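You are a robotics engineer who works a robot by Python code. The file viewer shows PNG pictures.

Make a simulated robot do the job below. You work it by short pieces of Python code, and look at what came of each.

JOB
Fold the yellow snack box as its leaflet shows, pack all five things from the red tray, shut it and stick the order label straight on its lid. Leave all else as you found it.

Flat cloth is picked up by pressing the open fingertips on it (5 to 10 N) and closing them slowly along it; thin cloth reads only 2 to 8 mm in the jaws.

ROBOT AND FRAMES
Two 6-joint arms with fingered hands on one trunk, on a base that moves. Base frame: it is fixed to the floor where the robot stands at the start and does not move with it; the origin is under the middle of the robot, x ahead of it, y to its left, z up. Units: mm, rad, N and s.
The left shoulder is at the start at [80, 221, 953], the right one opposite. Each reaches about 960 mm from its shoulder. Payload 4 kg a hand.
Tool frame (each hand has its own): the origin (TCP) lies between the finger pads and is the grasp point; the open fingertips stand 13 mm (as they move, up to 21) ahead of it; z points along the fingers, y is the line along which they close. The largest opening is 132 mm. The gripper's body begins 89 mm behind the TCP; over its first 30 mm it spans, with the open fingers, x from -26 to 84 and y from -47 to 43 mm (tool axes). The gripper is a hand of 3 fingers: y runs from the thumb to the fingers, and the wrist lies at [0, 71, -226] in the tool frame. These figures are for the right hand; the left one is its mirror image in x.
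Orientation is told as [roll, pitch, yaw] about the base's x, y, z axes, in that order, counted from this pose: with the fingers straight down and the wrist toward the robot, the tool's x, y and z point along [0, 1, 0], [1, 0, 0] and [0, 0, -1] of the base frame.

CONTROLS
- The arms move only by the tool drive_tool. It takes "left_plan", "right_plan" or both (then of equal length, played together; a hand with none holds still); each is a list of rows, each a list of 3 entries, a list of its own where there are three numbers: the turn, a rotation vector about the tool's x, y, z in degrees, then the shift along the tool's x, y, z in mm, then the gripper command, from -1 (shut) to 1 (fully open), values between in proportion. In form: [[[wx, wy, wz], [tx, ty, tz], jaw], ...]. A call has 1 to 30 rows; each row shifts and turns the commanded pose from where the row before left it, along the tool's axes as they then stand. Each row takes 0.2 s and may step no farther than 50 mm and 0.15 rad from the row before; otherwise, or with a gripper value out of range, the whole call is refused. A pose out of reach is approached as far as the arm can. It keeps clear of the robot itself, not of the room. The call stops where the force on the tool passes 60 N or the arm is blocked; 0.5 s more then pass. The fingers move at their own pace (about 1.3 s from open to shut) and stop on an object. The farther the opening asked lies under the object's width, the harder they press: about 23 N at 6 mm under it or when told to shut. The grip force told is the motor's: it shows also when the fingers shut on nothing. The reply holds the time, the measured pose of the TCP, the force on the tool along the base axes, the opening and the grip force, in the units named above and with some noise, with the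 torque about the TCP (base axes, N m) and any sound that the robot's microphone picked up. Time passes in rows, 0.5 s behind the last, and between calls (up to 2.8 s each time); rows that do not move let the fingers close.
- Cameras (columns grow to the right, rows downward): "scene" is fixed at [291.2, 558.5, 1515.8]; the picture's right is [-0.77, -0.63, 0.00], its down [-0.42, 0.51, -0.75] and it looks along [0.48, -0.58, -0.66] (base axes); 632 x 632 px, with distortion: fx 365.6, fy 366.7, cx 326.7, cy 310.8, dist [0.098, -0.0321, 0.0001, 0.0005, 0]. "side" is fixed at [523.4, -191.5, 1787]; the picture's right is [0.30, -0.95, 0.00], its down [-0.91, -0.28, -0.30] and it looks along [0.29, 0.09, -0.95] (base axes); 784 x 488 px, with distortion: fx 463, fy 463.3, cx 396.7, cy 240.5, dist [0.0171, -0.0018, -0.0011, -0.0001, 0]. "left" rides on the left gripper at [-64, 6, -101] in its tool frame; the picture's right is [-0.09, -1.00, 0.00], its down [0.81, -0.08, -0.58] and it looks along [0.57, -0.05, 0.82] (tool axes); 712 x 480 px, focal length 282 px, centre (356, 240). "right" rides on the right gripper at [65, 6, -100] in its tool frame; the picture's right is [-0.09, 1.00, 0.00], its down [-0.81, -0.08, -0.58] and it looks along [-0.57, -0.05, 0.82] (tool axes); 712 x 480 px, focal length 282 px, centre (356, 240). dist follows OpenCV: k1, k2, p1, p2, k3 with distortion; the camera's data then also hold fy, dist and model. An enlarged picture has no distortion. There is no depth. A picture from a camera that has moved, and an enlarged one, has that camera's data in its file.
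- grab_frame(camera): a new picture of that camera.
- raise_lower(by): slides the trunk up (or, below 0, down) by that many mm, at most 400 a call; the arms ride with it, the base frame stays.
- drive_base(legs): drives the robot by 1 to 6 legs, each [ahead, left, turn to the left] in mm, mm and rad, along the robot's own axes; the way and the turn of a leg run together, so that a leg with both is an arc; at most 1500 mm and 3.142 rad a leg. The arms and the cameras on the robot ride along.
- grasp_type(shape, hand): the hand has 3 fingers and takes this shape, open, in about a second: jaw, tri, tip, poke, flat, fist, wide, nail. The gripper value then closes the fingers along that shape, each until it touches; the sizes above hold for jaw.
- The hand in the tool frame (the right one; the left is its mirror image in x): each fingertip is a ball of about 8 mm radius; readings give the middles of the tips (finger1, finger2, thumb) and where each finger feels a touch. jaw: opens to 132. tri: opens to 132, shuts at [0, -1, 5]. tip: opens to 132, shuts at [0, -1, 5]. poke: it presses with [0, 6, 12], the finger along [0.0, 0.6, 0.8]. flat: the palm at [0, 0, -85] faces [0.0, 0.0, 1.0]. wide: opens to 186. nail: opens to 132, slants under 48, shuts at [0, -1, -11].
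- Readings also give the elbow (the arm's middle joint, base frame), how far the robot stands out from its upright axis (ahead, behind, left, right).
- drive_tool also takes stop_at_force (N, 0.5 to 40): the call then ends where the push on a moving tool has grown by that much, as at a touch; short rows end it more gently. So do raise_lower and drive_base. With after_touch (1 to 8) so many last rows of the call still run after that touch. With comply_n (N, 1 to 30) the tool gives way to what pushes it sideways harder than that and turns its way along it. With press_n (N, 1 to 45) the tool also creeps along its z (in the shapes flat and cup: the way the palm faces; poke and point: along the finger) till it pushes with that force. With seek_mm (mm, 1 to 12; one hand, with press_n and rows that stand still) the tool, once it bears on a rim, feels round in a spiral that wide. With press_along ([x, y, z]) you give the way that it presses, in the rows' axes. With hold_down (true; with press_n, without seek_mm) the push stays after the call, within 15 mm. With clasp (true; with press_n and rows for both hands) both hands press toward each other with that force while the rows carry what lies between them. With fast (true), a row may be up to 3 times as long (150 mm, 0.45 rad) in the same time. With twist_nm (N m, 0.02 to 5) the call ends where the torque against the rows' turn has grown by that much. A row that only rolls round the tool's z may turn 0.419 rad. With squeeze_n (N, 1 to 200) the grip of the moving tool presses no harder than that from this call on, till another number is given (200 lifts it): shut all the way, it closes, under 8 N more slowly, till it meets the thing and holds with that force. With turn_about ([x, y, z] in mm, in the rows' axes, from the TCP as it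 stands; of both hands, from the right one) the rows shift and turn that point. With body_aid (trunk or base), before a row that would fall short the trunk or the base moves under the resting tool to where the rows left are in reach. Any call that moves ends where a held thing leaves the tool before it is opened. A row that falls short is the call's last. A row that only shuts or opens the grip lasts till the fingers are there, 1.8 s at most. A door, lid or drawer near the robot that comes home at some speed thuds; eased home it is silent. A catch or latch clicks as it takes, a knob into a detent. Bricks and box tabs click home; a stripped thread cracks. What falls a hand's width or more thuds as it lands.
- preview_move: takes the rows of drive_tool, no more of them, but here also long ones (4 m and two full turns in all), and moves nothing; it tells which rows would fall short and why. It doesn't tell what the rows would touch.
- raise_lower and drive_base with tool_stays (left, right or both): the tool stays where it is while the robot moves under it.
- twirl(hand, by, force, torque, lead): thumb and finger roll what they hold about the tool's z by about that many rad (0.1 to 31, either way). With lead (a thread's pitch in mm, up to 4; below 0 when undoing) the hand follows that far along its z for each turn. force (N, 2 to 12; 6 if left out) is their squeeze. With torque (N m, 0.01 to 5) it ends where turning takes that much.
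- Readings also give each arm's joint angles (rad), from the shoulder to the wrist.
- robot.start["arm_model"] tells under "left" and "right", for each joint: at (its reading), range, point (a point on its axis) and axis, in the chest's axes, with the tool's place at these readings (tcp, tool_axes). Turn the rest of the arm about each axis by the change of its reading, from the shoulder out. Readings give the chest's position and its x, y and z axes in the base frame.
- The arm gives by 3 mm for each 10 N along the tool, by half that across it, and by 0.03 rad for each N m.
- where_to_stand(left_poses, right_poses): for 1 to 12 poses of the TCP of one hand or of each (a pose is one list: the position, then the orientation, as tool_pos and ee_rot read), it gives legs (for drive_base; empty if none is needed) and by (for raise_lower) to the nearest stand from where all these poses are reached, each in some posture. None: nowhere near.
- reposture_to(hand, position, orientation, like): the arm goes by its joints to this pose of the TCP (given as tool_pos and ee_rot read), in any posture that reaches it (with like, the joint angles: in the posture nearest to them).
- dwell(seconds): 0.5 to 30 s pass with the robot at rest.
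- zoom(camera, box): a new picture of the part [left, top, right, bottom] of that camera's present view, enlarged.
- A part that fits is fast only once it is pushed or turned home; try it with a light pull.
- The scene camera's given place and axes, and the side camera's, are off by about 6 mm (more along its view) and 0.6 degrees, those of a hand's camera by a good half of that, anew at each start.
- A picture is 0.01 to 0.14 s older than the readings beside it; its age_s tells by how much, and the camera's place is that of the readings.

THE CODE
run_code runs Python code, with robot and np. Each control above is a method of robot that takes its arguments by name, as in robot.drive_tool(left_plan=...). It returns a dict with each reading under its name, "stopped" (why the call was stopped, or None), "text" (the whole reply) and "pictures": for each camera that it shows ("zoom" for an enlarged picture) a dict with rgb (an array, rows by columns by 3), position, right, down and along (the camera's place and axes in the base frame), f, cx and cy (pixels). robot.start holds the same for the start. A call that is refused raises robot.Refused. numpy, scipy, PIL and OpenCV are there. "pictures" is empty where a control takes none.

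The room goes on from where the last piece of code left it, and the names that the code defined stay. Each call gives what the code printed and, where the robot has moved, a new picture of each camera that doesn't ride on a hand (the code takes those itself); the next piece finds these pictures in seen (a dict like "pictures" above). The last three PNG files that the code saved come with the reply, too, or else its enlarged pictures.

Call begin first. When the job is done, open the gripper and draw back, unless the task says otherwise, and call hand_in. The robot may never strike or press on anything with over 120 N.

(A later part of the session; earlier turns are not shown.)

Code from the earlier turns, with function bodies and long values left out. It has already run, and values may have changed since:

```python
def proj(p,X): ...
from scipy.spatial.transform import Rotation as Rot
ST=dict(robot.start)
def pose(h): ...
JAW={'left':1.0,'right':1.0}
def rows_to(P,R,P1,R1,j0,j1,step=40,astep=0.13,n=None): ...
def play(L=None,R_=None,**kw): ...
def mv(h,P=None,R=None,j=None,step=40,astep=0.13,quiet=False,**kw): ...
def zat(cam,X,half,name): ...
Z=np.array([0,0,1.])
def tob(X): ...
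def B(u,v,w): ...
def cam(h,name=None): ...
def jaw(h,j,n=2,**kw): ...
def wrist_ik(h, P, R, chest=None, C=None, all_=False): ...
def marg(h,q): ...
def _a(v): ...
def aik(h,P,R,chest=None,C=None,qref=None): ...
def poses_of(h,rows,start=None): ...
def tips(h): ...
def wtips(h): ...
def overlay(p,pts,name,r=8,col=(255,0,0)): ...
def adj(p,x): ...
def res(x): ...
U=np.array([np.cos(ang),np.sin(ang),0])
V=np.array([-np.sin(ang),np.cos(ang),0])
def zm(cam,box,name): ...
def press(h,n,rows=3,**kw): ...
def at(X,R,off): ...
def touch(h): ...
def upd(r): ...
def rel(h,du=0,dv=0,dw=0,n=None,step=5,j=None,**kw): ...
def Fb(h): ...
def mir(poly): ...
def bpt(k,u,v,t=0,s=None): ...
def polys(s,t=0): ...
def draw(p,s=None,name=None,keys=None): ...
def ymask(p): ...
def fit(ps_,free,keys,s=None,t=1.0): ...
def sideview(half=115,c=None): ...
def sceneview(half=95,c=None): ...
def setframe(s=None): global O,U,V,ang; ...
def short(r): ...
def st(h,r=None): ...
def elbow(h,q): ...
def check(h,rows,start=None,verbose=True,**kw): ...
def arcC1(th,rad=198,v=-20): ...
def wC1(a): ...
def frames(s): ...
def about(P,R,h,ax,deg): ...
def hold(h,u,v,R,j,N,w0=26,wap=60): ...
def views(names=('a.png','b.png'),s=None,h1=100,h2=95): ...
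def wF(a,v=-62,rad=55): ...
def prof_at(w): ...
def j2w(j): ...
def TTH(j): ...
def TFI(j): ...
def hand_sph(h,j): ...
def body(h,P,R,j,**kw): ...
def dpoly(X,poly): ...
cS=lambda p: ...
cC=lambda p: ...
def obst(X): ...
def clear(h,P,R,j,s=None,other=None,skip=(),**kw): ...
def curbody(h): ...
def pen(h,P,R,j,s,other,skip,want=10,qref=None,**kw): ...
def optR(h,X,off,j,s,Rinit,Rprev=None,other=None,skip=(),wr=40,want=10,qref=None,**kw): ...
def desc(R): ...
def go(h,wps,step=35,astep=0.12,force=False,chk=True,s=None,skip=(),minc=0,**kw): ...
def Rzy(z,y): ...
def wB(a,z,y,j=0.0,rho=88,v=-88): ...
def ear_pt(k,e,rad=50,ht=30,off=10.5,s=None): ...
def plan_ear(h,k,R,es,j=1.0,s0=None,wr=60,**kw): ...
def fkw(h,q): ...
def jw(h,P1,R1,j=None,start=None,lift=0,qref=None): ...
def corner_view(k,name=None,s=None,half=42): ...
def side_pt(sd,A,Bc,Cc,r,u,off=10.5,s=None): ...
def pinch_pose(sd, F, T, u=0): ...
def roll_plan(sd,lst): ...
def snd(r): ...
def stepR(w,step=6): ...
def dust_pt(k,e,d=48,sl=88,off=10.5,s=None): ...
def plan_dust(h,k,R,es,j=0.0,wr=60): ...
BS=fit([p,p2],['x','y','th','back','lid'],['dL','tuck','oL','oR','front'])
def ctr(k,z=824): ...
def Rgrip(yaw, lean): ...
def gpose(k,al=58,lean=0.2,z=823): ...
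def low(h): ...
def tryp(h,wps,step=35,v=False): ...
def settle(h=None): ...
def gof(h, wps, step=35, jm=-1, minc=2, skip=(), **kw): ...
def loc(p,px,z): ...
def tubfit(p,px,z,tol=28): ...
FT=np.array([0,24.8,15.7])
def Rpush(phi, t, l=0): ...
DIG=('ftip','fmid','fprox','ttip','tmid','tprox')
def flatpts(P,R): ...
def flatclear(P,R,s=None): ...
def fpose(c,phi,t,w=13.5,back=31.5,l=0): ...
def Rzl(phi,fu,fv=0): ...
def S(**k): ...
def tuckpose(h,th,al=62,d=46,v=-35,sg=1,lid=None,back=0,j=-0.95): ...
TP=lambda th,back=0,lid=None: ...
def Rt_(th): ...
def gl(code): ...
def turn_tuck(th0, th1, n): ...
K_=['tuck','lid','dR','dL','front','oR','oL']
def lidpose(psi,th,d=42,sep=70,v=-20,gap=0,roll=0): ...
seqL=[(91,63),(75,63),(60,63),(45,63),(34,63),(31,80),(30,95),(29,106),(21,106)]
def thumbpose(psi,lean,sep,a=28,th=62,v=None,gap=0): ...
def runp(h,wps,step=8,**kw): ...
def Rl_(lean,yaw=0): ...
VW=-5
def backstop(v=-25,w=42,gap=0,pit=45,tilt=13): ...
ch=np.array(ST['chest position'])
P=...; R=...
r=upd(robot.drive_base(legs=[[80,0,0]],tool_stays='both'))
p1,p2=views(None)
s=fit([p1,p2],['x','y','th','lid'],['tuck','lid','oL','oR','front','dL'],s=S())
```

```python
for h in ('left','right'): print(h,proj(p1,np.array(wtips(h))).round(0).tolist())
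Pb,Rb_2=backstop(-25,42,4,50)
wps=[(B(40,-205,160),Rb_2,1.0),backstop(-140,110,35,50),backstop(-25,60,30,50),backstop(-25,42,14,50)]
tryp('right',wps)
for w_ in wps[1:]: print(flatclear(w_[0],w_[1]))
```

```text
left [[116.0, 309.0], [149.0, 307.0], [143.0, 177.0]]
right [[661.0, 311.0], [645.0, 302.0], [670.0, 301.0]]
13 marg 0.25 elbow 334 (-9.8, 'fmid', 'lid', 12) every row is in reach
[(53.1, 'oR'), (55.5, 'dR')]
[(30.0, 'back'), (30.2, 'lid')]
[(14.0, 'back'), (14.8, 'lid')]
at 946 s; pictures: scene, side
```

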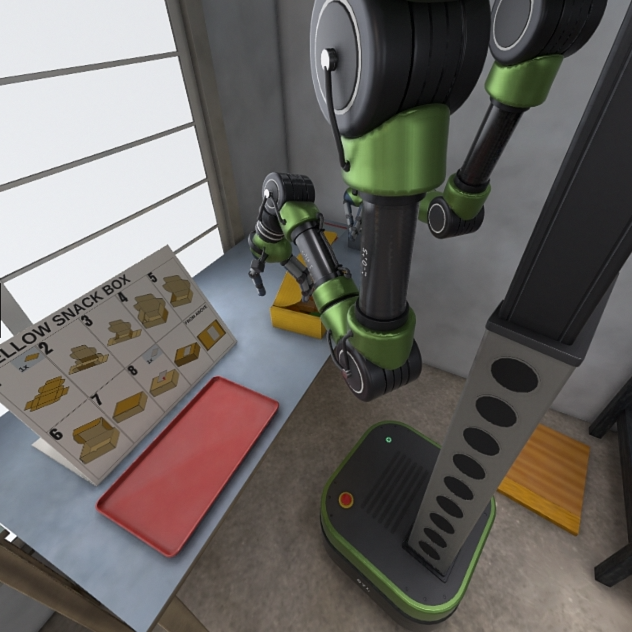

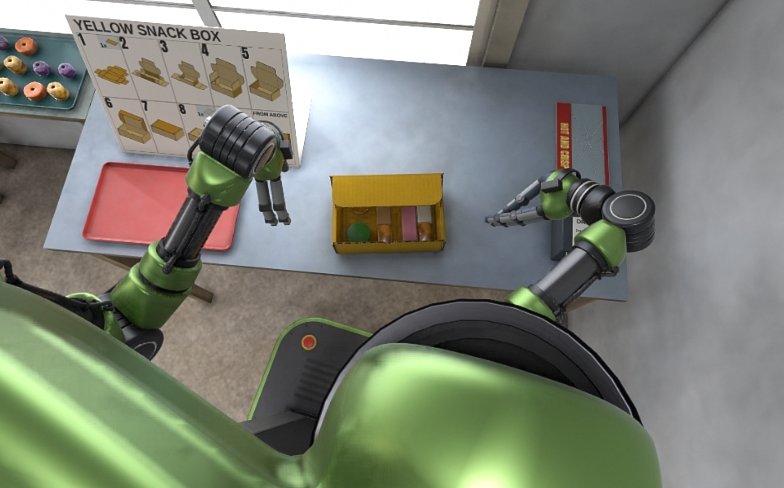

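```python
r=gof('right',wps,step=25);settle('right');print(low('right'))
r=mv('right',*backstop(-25,42,2,50),step=3,stop_at_force=2,quiet=True);settle('right');print(low('right'))
p=cam('right','r.png')
Pa,Ra,ja,_=thumbpose(66,-22,120,40,62,None,14)
wl=[(Pa+V*(175-VW),Ra,ja),(Pa,Ra,ja)]
tryp('left',wl)
oth=curbody('right')
ph1=[(66,-22,116,40),(58,-21,106,40),(50,-16,98,40),(42,-9,92,40),(35,-3,88,40)]
for x in ph1:
    P,R,j,s_=thumbpose(*x);q=aik('left',P,R)
    print(x[:3],tob(P).round(0),round(marg('left',q),2),clear('left',P,R,j,s_,other=oth,skip=(('ttip','lid'),))[:3])
for psi,th in seqL[4:]:
    P,R,j,s_,a=lidpose(psi,th,v=VW,sep=80);print(psi,th,round(a),tob(P).round(0),'lean %.0f'%np.degrees(np.arcsin(R[:,2]@U)))
```

```text
r tcp [128.5 -29.8  49.2] w 0.0 F [-0.5  1.2 -0.4] touch [] 
   margin 0.25 (36.0, 'fore', 'lid', 16)
r tcp [128.7 -29.8  49.3] w 0.0 F [0.2 0.9 0.4] touch [] 
[[100.7, -32.3, 33.7], [99.7, -13.9, 49.1], [105.5, -32.2, 52.5]]
r tcp [111.  -32.5  48.9] w 0.0 F [ 1.6 -0.4 -0.4] touch [] 
[[82.0, -35.0, 33.2], [82.9, -16.8, 48.4], [87.8, -34.9, 51.9]]
8 marg 0.15 elbow 241 (6.2, 'ftip', 'tuck', 4) every row is in reach
(66, -22, 116) [-12.  -5. 196.] 0.18 [(9.2, 'tmid', 'lid'), (9.3, 'ftip', 'tuck'), (20.6, 'fmid', 'tuck')]
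(58, -21, 106) [-21.  -5. 188.] 0.2 [(4.8, 'ftip', 'tuck'), (10.4, 'tmid', 'lid'), (21.2, 'fmid', 'tuck')]
(50, -16, 98) [-32.  -5. 175.] 0.26 [(5.4, 'ftip', 'tuck'), (10.9, 'tmid', 'lid'), (21.4, 'fmid', 'tuck')]
(42, -9, 92) [-42.  -5. 160.] 0.32 [(4.1, 'ftip', 'tuck'), (11.2, 'tmid', 'lid'), (20.1, 'fmid', 'tuck')]
(35, -3, 88) [-50.  -5. 146.] 0.38 [(3.6, 'ftip', 'tuck'), (9.6, 'wrist', 'other'), (11.3, 'tmid', 'lid')]
34 63 40 [-48.  -5. 143.] lean -2
31 80 46 [-46.  -5. 129.] lean 7
30 95 55 [-40.  -5. 121.] lean 11
29 106 63 [-33.  -5. 115.] lean 12
21 106 63 [-38.  -5.  99.] lean 20
at 953 s; pictures: scene, side, r.png
```

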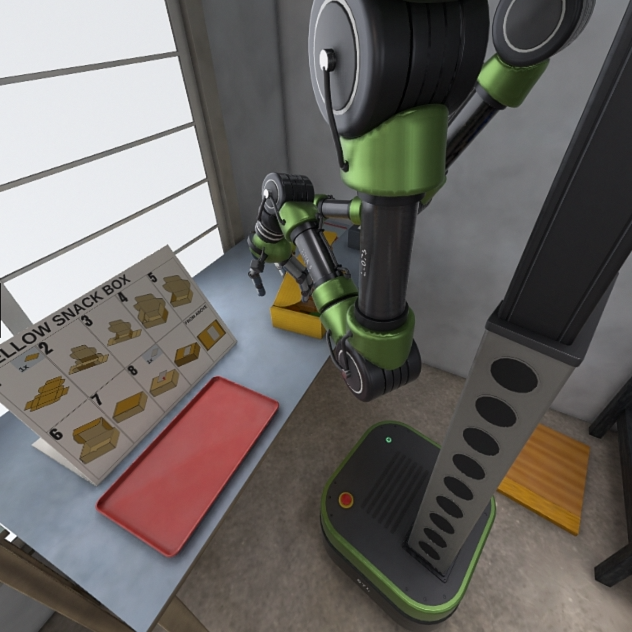

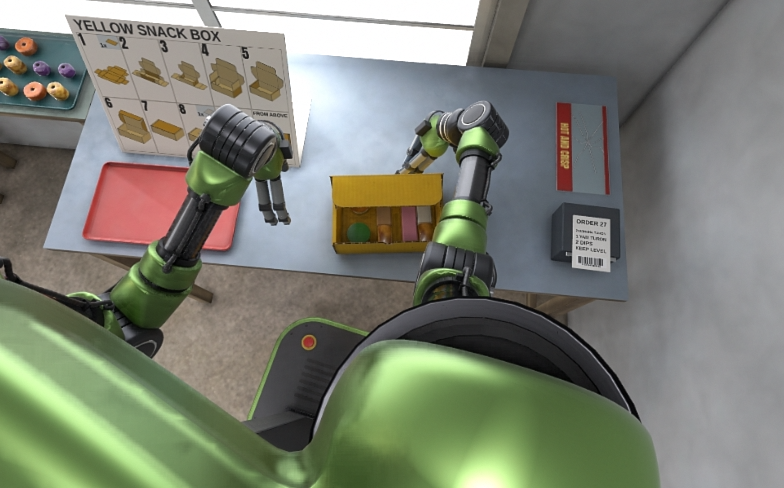

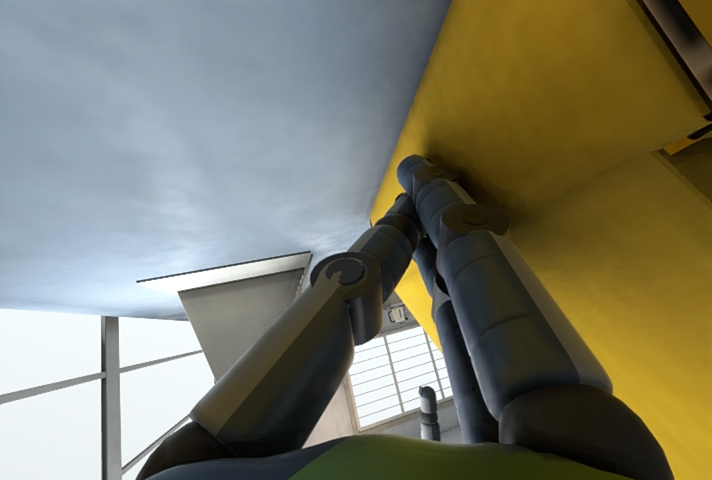

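```python
p1,p2=views(None)
s=fit([p1],['x','y','th','lid'],['tuck','lid','oL','front'],s=S())
draw(p1,s,'a.png',K_)
for v_,ro in ((-5,0),(20,0),(10,0.2),(10,-0.2),(15,0.15),(15,-0.15)):
    out=[]
    for psi,th in seqL[4:]+[(10,96)]:
        P,R,j,s_,a=lidpose(psi,th,v=v_,sep=80,roll=ro);q=aik('left',P,R)
        out.append(([c for c in clear('left',P,R,j,s_,other=oth) if c[2]=='other'][0][0],round(marg('left',q),2)))
    print(v_,ro,(R[:,2]@V).round(2),out)
```

```text
{'x': 855.3, 'y': -66.3, 'th': 19.3, 'lid': 23.4} inl 0.83
-5 0 0.0 [(7.1, 0.39), (-16.1, 0.46), (-20.1, 0.5), (-17.9, 0.52), (-21.8, 0.54), (6.4, 0.52)]
20 0 0.0 [(26.8, 0.4), (3.7, 0.47), (0.4, 0.51), (2.2, 0.53), (-1.0, 0.55), (23.4, 0.52)]
10 0.2 -0.2 [(53.1, 0.56), (34.8, 0.64), (32.6, 0.68), (34.4, 0.71), (32.6, 0.73), (53.1, 0.69)]
10 -0.2 0.2 [(-18.1, 0.27), (-41.6, 0.33), (-45.5, 0.36), (-44.7, 0.39), (-40.6, 0.4), (-7.1, 0.37)]
15 0.15 -0.15 [(48.4, 0.52), (29.1, 0.59), (26.5, 0.64), (28.3, 0.66), (26.0, 0.68), (47.1, 0.64)]
15 -0.15 0.15 [(-5.2, 0.3), (-26.3, 0.36), (-30.3, 0.39), (-29.2, 0.42), (-31.0, 0.43), (-0.4, 0.41)]
at 953 s; pictures: a.png
```

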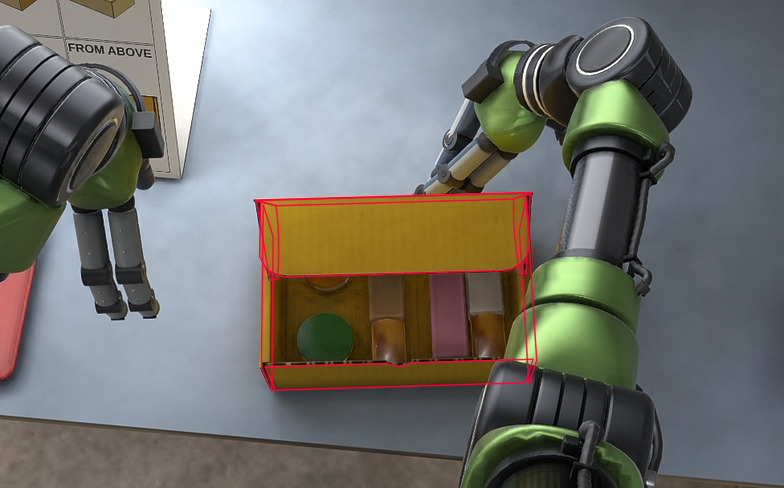

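```python
BS.update(x=s['x'],y=s['y'],th=s['th'],lid=23.5);setframe()
from scipy.optimize import least_squares
RO=0.25;VW=-9
def Rlr(lean): return Rl_(lean)@Rot.from_euler('y',RO).as_matrix()
def tpose(psi,lean,sep,a=40,gap=0,th=62):
    s=S(lid=90-psi,tuck=th);R=Rlr(lean);j=(sep-16)/66-1
    return bpt('lid',288-a,VW,-9.5-gap,s)-R@TTH(j),R,j,s
def cpose(psi,th,d=43,sep=80,gap=0):
    s=S(lid=90-psi,tuck=th);Xf=bpt('tuck',288+d,0,-9.5-gap,s)
    def f(x):
        P,R,j,_=tpose(psi,x[0],sep,x[1]);X=P+R@(TFI(j)+[-12,0,0])-Xf;return [X@U,X@Z]
    x=least_squares(f,[5,50]).x
    return tpose(psi,x[0],sep,x[1],0,th)+(x,)
oth=curbody('right')
ph1=[(66,-22,116),(58,-22,106),(50,-17,98),(42,-10,92),(35,-4,88)]
for x in ph1:
    P,R,j,s_=tpose(*x);q=aik('left',P,R)
    print(x[:3],tob(P).round(0),round(marg('left',q),2),clear('left',P,R,j,s_,other=oth,skip=(('ttip','lid'),))[:3])
for psi,th in seqL[4:]:
    P,R,j,s_,x=cpose(psi,th);q=aik('left',P,R);cl=clear('left',P,R,j,s_,other=oth)
    print(psi,th,x.round(0),tob(P+R@(TFI(j)+[-12,0,0])).round(1),tob(P+R@(TFI(j)+[12,0,0])).round(1),round(marg('left',q),2),[c for c in cl if c[2]=='other'][0],[c for c in cl if c[2]=='front'][0],'tip',tob(bpt('tuck',352.5,0,-1.5,s_)).round(1))
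print(tob(bpt('front',-144,50,1.5)))
```

```text
(66, -22, 116) [-12.  -8. 196.] 0.33 [(8.9, 'tmid', 'lid'), (9.3, 'ftip', 'tuck'), (19.4, 'fmid', 'tuck')]
(58, -22, 106) [-21.  -8. 188.] 0.35 [(4.1, 'ftip', 'tuck'), (10.2, 'tmid', 'lid'), (20.1, 'fmid', 'tuck')]
(50, -17, 98) [-32.  -8. 176.] 0.42 [(4.3, 'ftip', 'tuck'), (10.7, 'tmid', 'lid'), (20.1, 'fmid', 'tuck')]
(42, -10, 92) [-42.  -8. 160.] 0.51 [(3.0, 'ftip', 'tuck'), (10.9, 'tmid', 'lid'), (18.8, 'fmid', 'tuck')]
(35, -4, 88) [-50.  -8. 146.] 0.58 [(2.4, 'ftip', 'tuck'), (11.0, 'tmid', 'lid'), (18.3, 'fmid', 'tuck')]
34 63 [-5. 42.] [-87.2   2.4 139.7] [-86.7 -20.9 145.6] 0.58 (54.6, 'wrist', 'other') (60.5, 'ftip', 'front') tip [-102.1   -0.   122.3]
31 80 [ 4. 48.] [-84.4   2.4 119.7] [-84.8 -20.9 125.6] 0.67 (34.2, 'wrist', 'other') (40.5, 'ftip', 'front') tip [-92.5  -0.   98.2]
30 95 [ 8. 57.] [-77.1   2.4 108.8] [-77.8 -20.9 114.7] 0.7 (31.2, 'wrist', 'other') (28.7, 'ftip', 'front') tip [-78.9   0.   85.9]
29 106 [ 9. 65.] [-70.4   2.4 101.8] [-71.4 -20.9 107.7] 0.72 (32.9, 'wrist', 'other') (21.9, 'ftip', 'front') tip [-67.5   0.   79.1]
21 106 [17. 65.] [-73.2   2.4  81.4] [-74.9 -20.9  87.1] 0.78 (27.1, 'wrist', 'other') (3.0, 'ftip', 'front') tip [-67.1  -0.   59.3]
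[-72.12  50.    71.49]
at 953 s; pictures: none, as the robot has not moved
```

```python
Pa,Ra,ja,_=tpose(66.5,-24,124,40,12)
r=go('left',[(Pa+V*(175-VW),Ra,ja)],s=S(),squeeze_n=200);settle('left')
r=go('left',[(Pa,Ra,ja)],step=25);settle('left')
r=runp('left',[tpose(*x)[:3] for x in ph1],stop_at_force=7);st('right',r)
settle('left');print(low('left'))
p1,p2=views(None)
s=fit([p1,p2],['x','y','th','lid','tuck'],['tuck','lid','oL','front'],s=S(lid=55))
draw(p1,s,'a.png',K_);draw(p2,s,'b.png',K_);p=cam('left');draw(p,s,'l.png',['tuck','front'])
```

```text
l tcp [ -3.7 173.3 204.1] w 109.3 F [-0.2  0.1  0.2] touch [] 
   margin 0.27 ((63.8, 'ftip', 'tuck'), 2, 3)
l tcp [ -3.8 173.3 203.9] w 109.3 F [-0.2  0.2  0.2] touch [] 
l tcp [ -5.8  -7.9 205.2] w 109.3 F [-0.8 -1.   0.7] touch [] 
   margin 0.27 ((9.9, 'ttip', 'dL'), 2, 8)
l tcp [ -5.2  -7.7 205.5] w 109.3 F [-1.  -0.3 -1.1] touch [] 
l tcp [-48.4  -7.3 146.8] w 71.3 F [-0.6  1.5  2.2] touch [[-92.2, 4.7, 132.7], None, [-7.5, -7.9, 133.6]] 
r tcp [111.9 -31.6  48.6] w 0.0 F [-0.1  0.3 -0.3] touch [] 
l tcp [-48.1  -7.4 146.6] w 71.7 F [0.2 0.9 1.1] touch [[-92.0, 4.5, 132.5], None, [-6.8, -8.2, 133.9]] 
[[-91.8, 2.9, 142.0], [-90.8, -21.1, 147.4], [-2.4, -9.1, 138.9]]
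{'x': 866.8, 'y': -50.0, 'th': 30.6, 'lid': 100.0, 'tuck': 73.0} inl 0.30
at 963 s; pictures: scene, side, a.png, b.png, l.png
```

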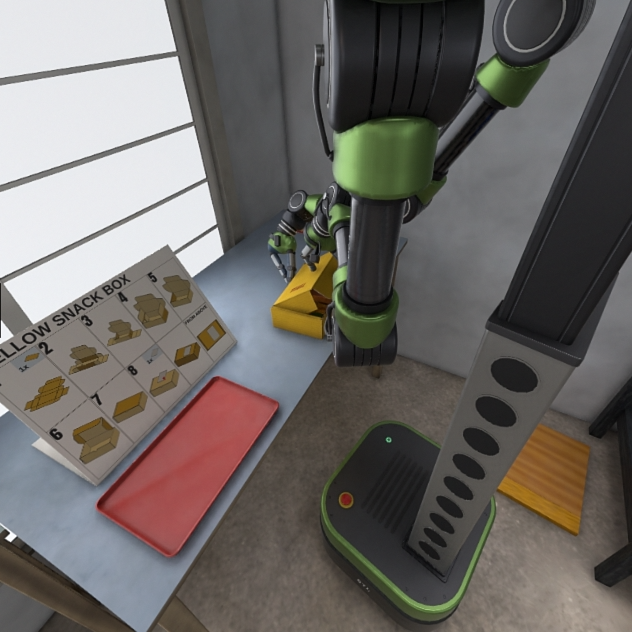

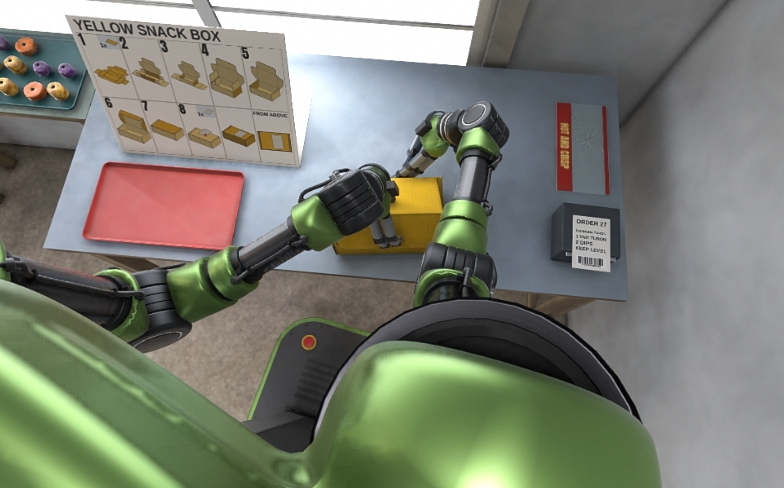

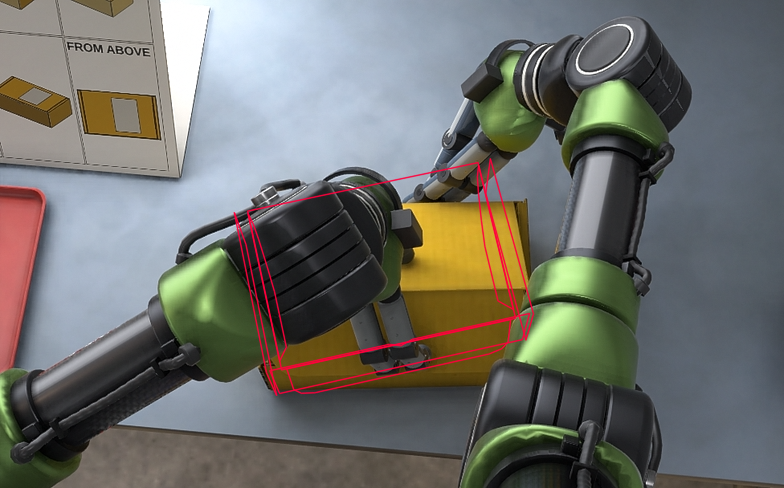

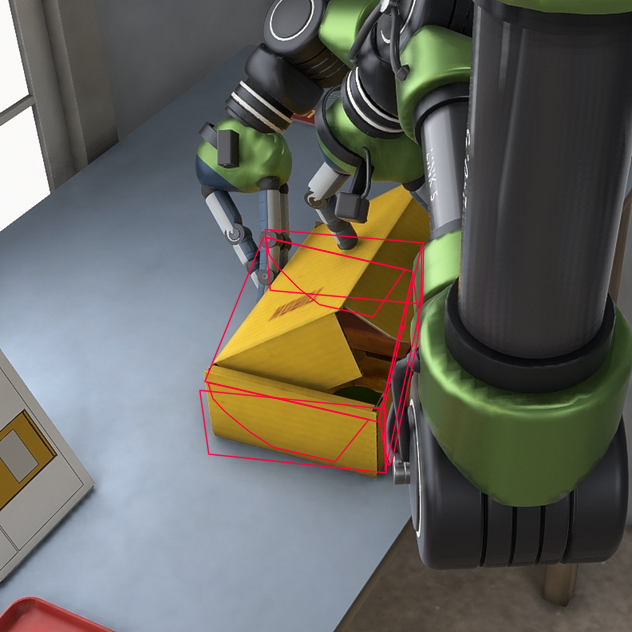

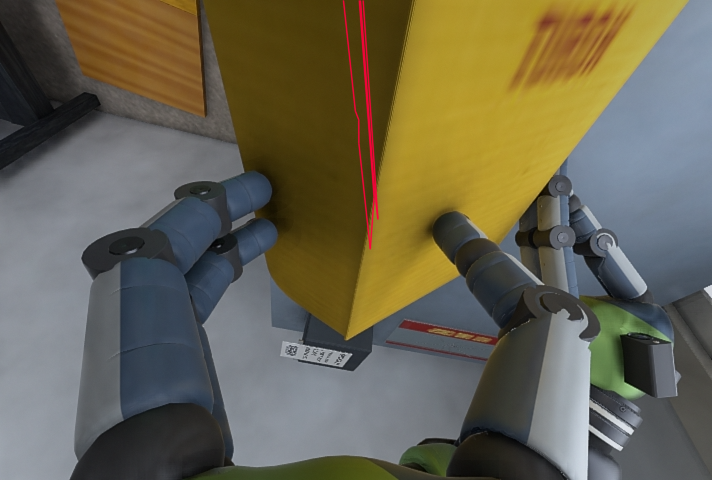

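```python
s=S(lid=55,tuck=62)
draw(p1,s,'a.png',K_);draw(p2,s,'b.png',K_);draw(p,s,'l.png',['tuck','lid'])
```

```text
at 963 s; pictures: a.png, b.png, l.png
```

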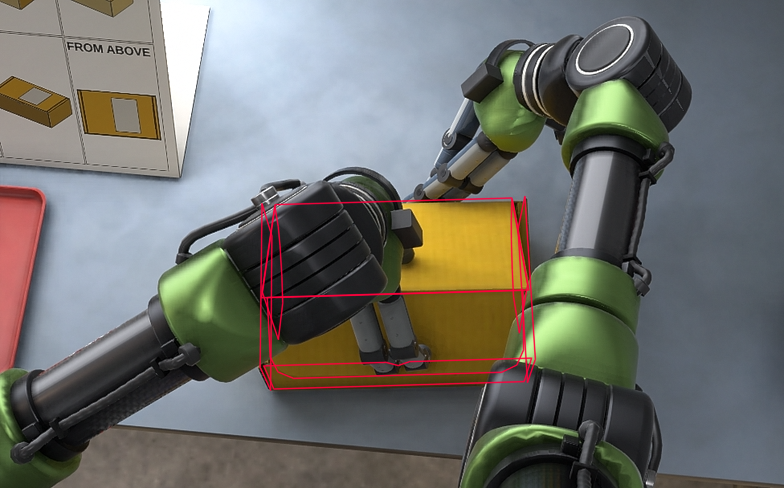

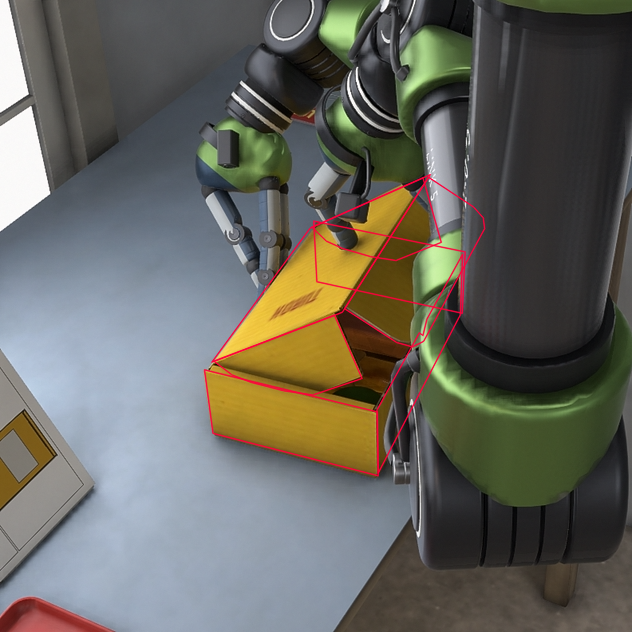

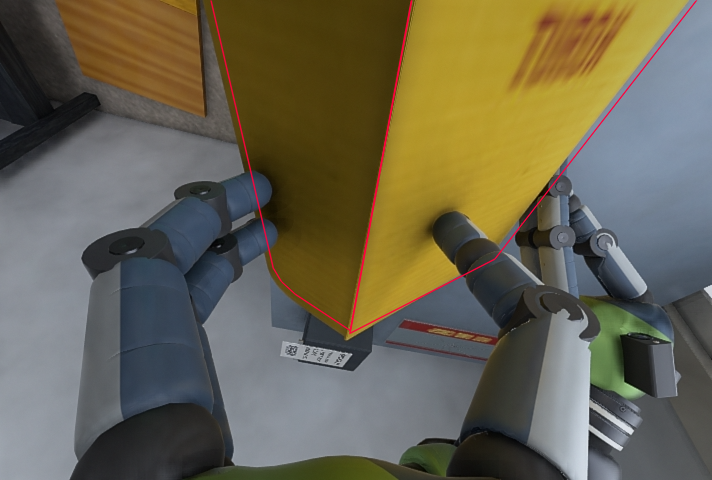

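```python
w2=[cpose(*x)[:3] for x in [(34,66),(32.5,76),(31.5,86),(30.5,96),(30,106)]]
r=runp('left',w2,step=5,stop_at_force=9);st('right',r)
print(low('left'),ST['left_finger_force'])
p1,p2=views(None);p=cam('left')
s=S(lid=60,tuck=106)
draw(p1,s,'a.png',['tuck','lid','front']);draw(p2,s,'b.png',['tuck','lid','front','dL']);draw(p,s,'l.png',['tuck','lid','front'])
```

```text
l tcp [-33.5  -7.8 117.1] w 57.9 F [-4.4  0.8  3. ] touch [[-64.7, 1.6, 101.8], [-63.7, -20.3, 108.2], None] 
r tcp [113.  -32.   48.5] w 0.0 F [ 2.5 -0.5 -0.2] touch [] 
[[-71.0, 2.4, 104.2], [-69.6, -21.0, 110.5], [2.8, -8.8, 118.2]] 0.1
at 965 s; pictures: scene, side, a.png, b.png, l.png
```

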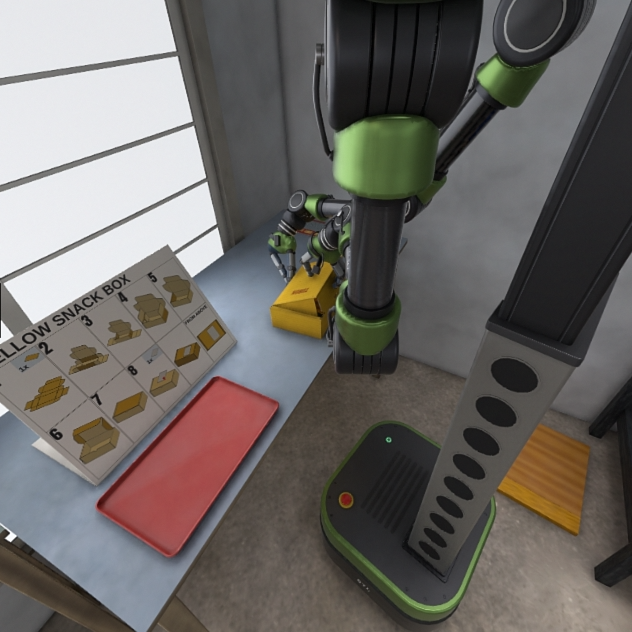

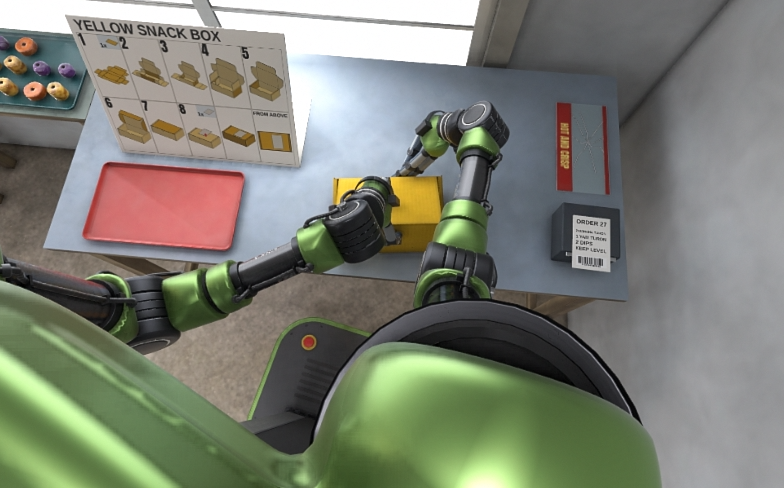

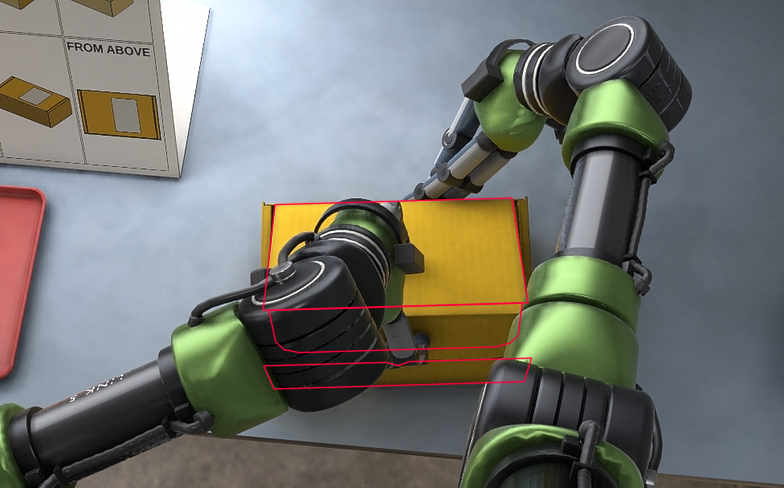

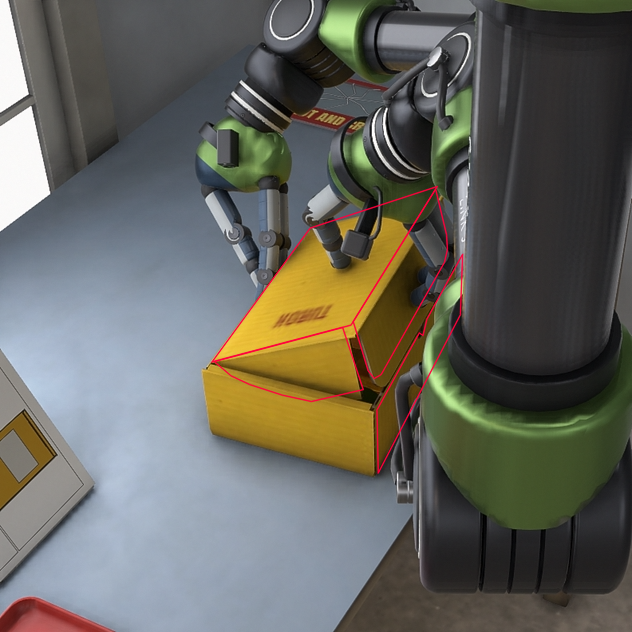

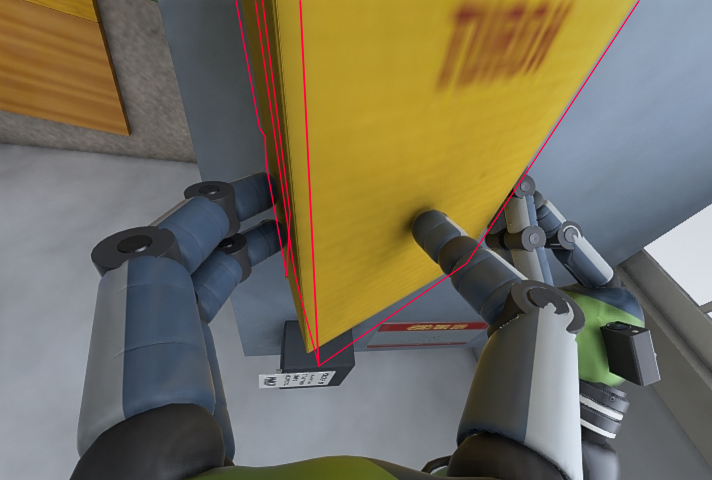

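```python
pa=zat('scene',B(-68,95,80),22,'z1.png')
pb=zat('side',B(-70,-55,80),16,'z2.png')
pc_=zm('left',[200,0,340,200],'z3.png')
```

```text
at 966 s; pictures: z1.png, z2.png, z3.png
```

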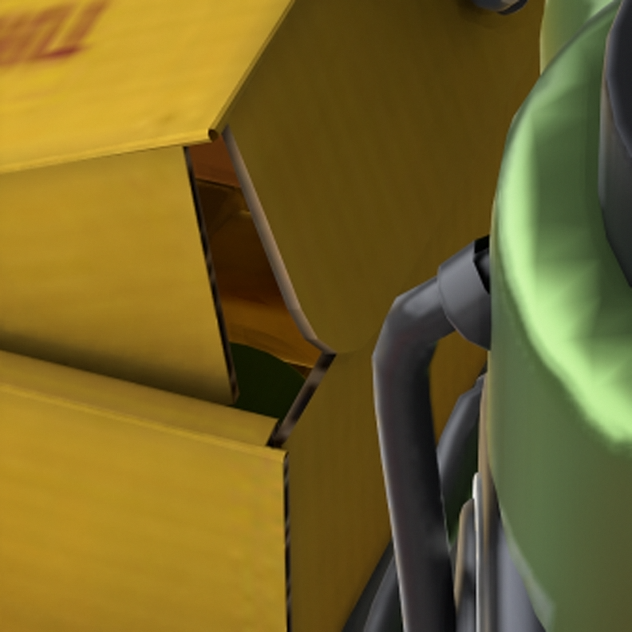

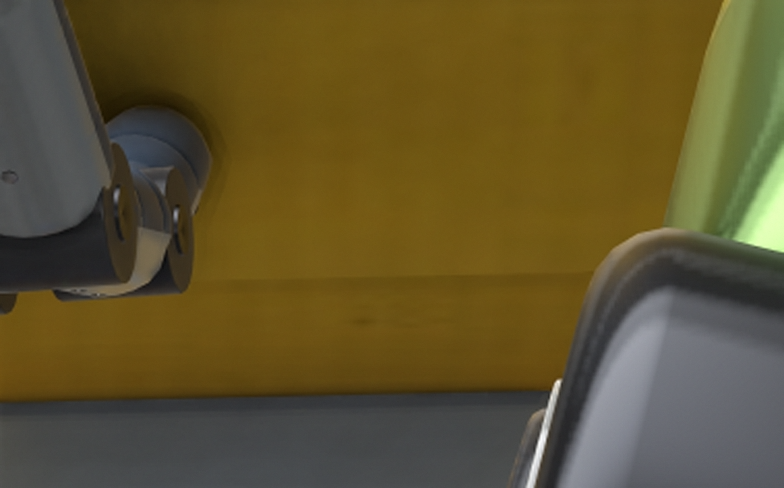

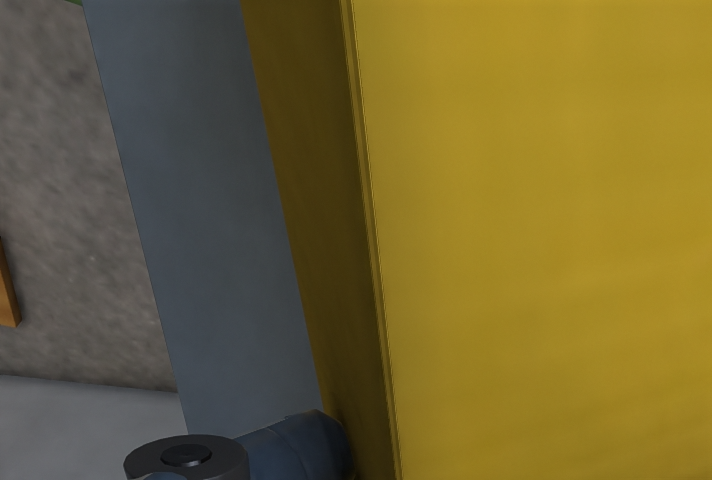

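```python
obs=[('tuck',288,99.5,0,(226,130)),('tuck',335,99.5,0,(304,330)),('tuck',347,94,0,(327,352)),('front',-144,112.5,0,(277,446)),('dL',280,104,0,(187,147)),('dL',260,166,0,(236,402))]
def ff(x):
    s=S(x=BS['x']+x[0]*U[0]+x[1]*V[0],y=BS['y']+x[0]*U[1]+x[1]*V[1],lid=x[2],tuck=x[3])
    return np.concatenate([proj(pa,bpt(k,u,v,t,s))[0]-np.array(px) for k,u,v,t,px in obs]+[[x[1]*1.0]])
o=least_squares(ff,[0,0,65,100]);print(o.x,o.fun.round(0))
x=o.x;s=S(x=BS['x']+x[0]*U[0]+x[1]*V[0],y=BS['y']+x[0]*U[1]+x[1]*V[1],lid=x[2],tuck=x[3])
print('tip',tob(bpt('tuck',352.5,50,0,s)),'wall',tob(bpt('front',-144,50,0,s)))
draw(pa,s,'z1.png',['tuck','front','dL','lid']);draw(pb,s,'z2.png',['tuck','front'])
```

```text
[ 1.29 -0.46 65.64 96.98] [-1. -6. -3.  1.  3. 12. 14. -6. -9. -2. -3.  2. -0.]
tip [-74.7   49.54  69.63] wall [-72.33  49.54  71.5 ]
at 966 s; pictures: z1.png, z2.png
```

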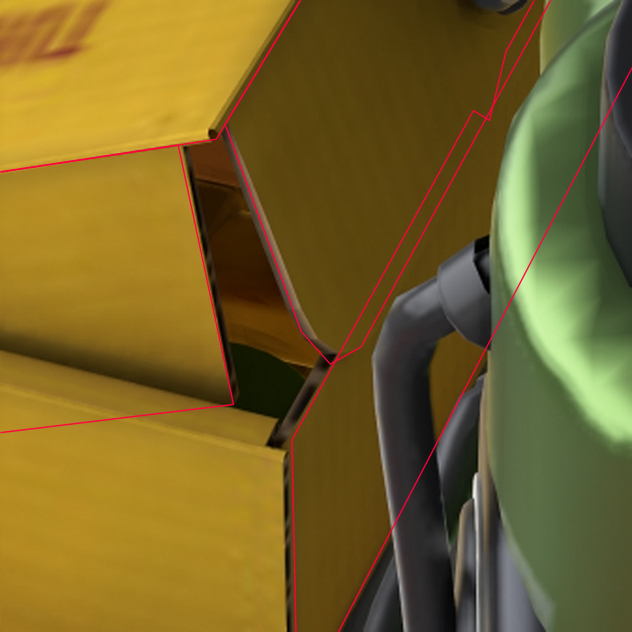

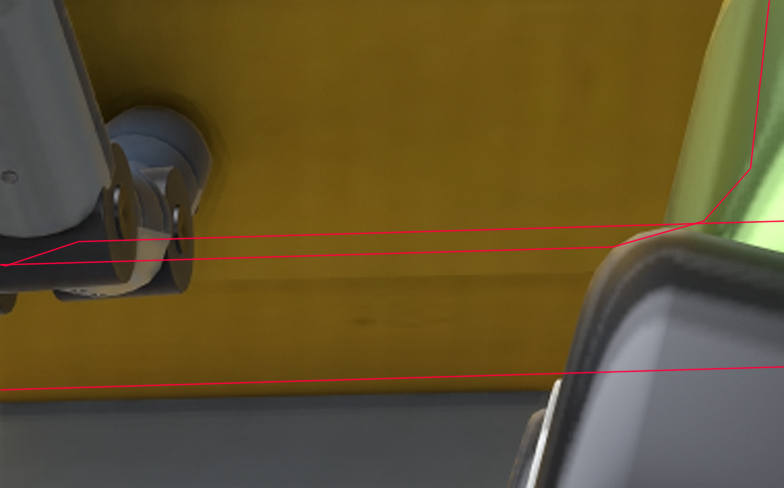

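```python
def hingerows(h,deg,n,du=0,start=None,j=None):
    P,R=pose(h) if start is None else start;hp=B(75,0,72);rows=[];j=JAW[h] if j is None else j;P0_,R0b=P,R
    for f in np.arange(1,n+1)/n:
        Q=Rot.from_rotvec(V*np.radians(deg*f)).as_matrix();P1=hp+Q@(P0_-hp)+du*f*U;R1=Q@R0b
        rows+=rows_to(P,R,P1,R1,j,j,50,0.14);P,R=P1,R1
    return rows
rows=hingerows('left',5.0,5,du=1.5);print(tob(poses_of('left',rows)[-1][0]))
r=play(rows,None,stop_at_force=9);st('left',r)
r=rel('left',du=6,dw=-1,n=4,stop_at_force=9);st('left',r);st('right',r);print(low('left'))
pa=zat('scene',B(-68,95,80),22,'z1.png')
pb=zat('side',B(-70,-55,80),16,'z2.png')
```

```text
[-27.66  -7.78 126.39]
l tcp [-32.9  -7.6 117.6] w 65.3 F [-4.2  0.9  2.1] touch [[-68.0, 2.2, 101.3], [-66.9, -20.1, 107.3], None] stopped in row 1 (left hand): the held thing left the tool; the comman
l tcp [-28.1  -8.1 116.2] w 63.3 F [-4.5  0.3  2.1] touch [[-61.4, 2.0, 103.1], [-60.2, -21.2, 108.0], None] 
r tcp [113.  -32.   48.5] w 0.0 F [ 3.4 -0.1  0.3] touch [] 
[[-65.6, 2.0, 102.4], [-67.2, -21.0, 109.2], [13.0, -8.5, 117.7]]
at 968 s; pictures: scene, side, z1.png, z2.png
```

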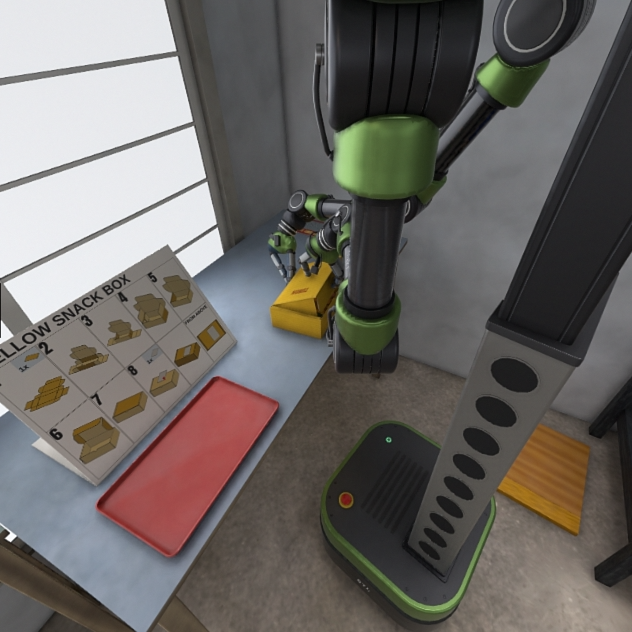

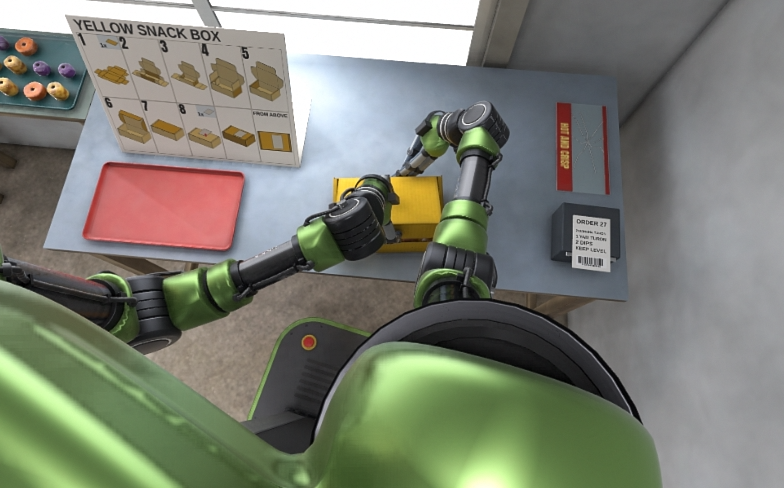

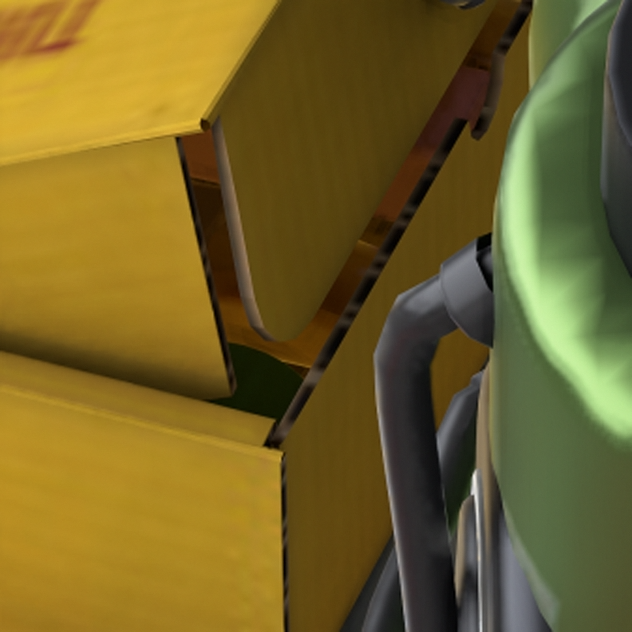

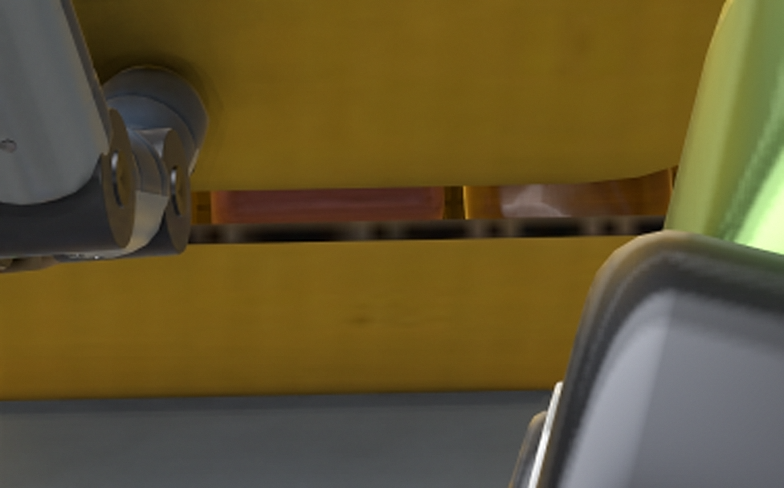

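```python
JAW['left']=-0.04
rows=hingerows('left',-8.0,6,du=-1.5);print(tob(poses_of('left',rows)[-1][0]))
r=play(rows,None);st('left',r);print(low('left'))
pa=zat('scene',B(-68,95,80),22,'z1.png')
pb=zat('side',B(-70,-55,80),16,'z2.png')
```

```text
[-34.75  -8.08 101.42]
l tcp [-32.2  -7.8 102.2] w 63.4 F [-2.9 -0.2  1.5] touch [[-61.4, 2.0, 84.1], None, None] 
[[-67.3, 2.2, 82.5], [-69.4, -20.5, 88.9], [8.3, -8.2, 109.1]]
at 970 s; pictures: scene, side, z1.png, z2.png
```

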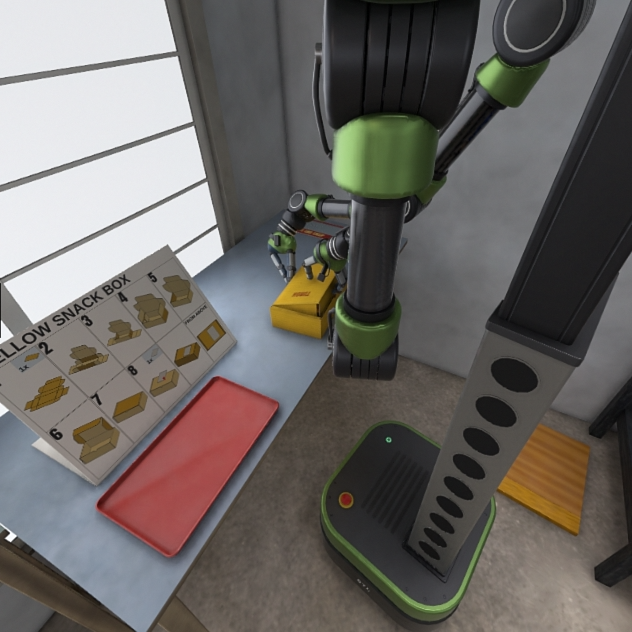

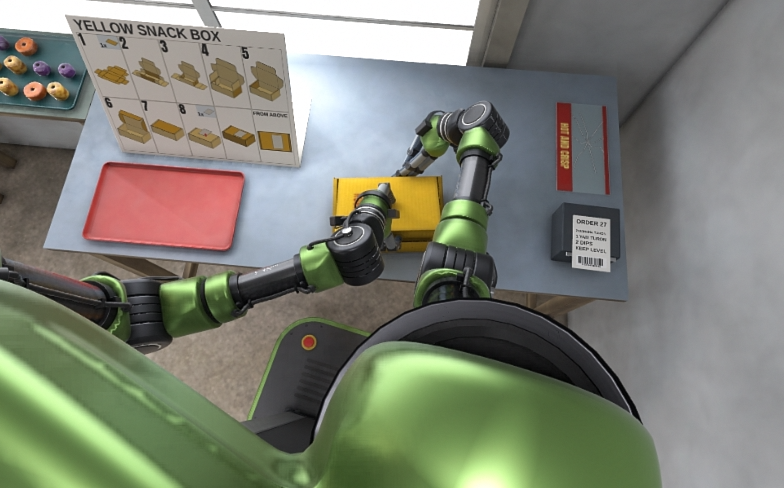

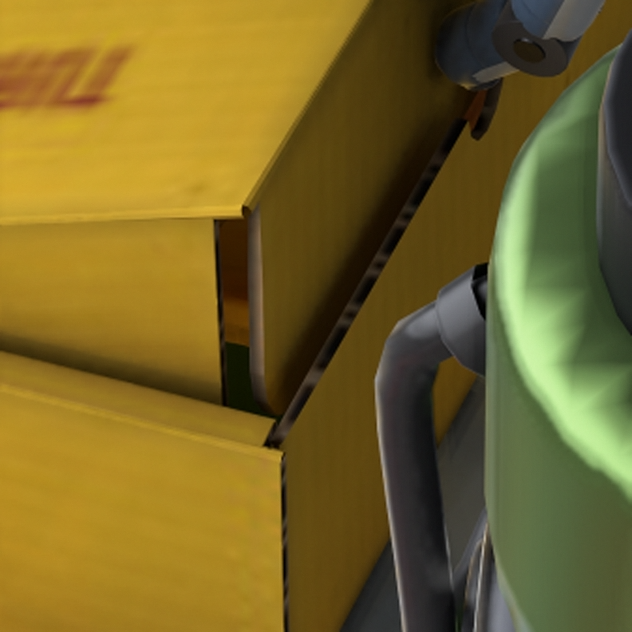

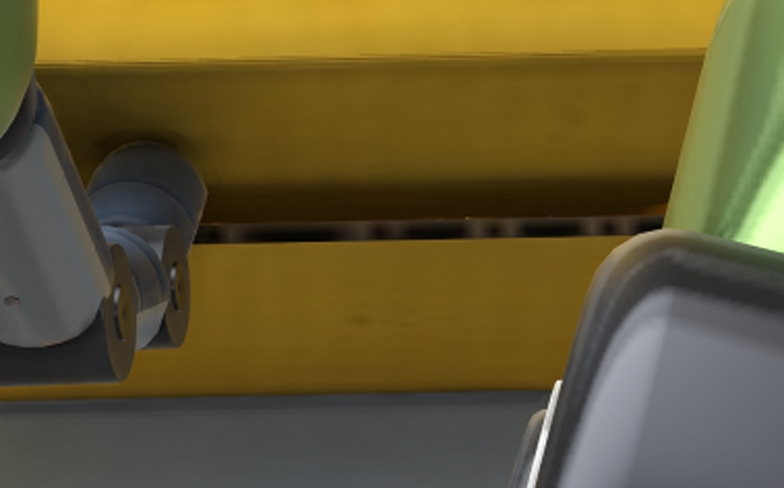

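```python
r=rel('left',du=-30,dw=2,step=6);st('left',r);print(low('left'))
r=rel('left',du=-3,dw=-22,step=3,stop_at_force=8);st('left',r);print(low('left'))
pa=zat('scene',B(-68,95,80),22,'z1.png')
pb=zat('side',B(-70,-55,80),16,'z2.png')
```

```text
l tcp [-61.8  -8.3 103.5] w 64.6 F [ 1.9 -0.   1.5] touch [None, None, [-22.3, -9.0, 103.6]] 
[[-97.7, 1.8, 85.5], [-99.0, -20.9, 89.9], [-20.1, -9.3, 111.1]]
l tcp [-64.7  -7.8  83.3] w 63.2 F [-0.5 -0.6  2.1] touch [None, None, [-19.0, -5.8, 80.3]] 
[[-100.5, 2.3, 65.1], [-101.7, -20.5, 69.6], [-23.4, -8.2, 90.5]]
at 973 s; pictures: scene, side, z1.png, z2.png
```

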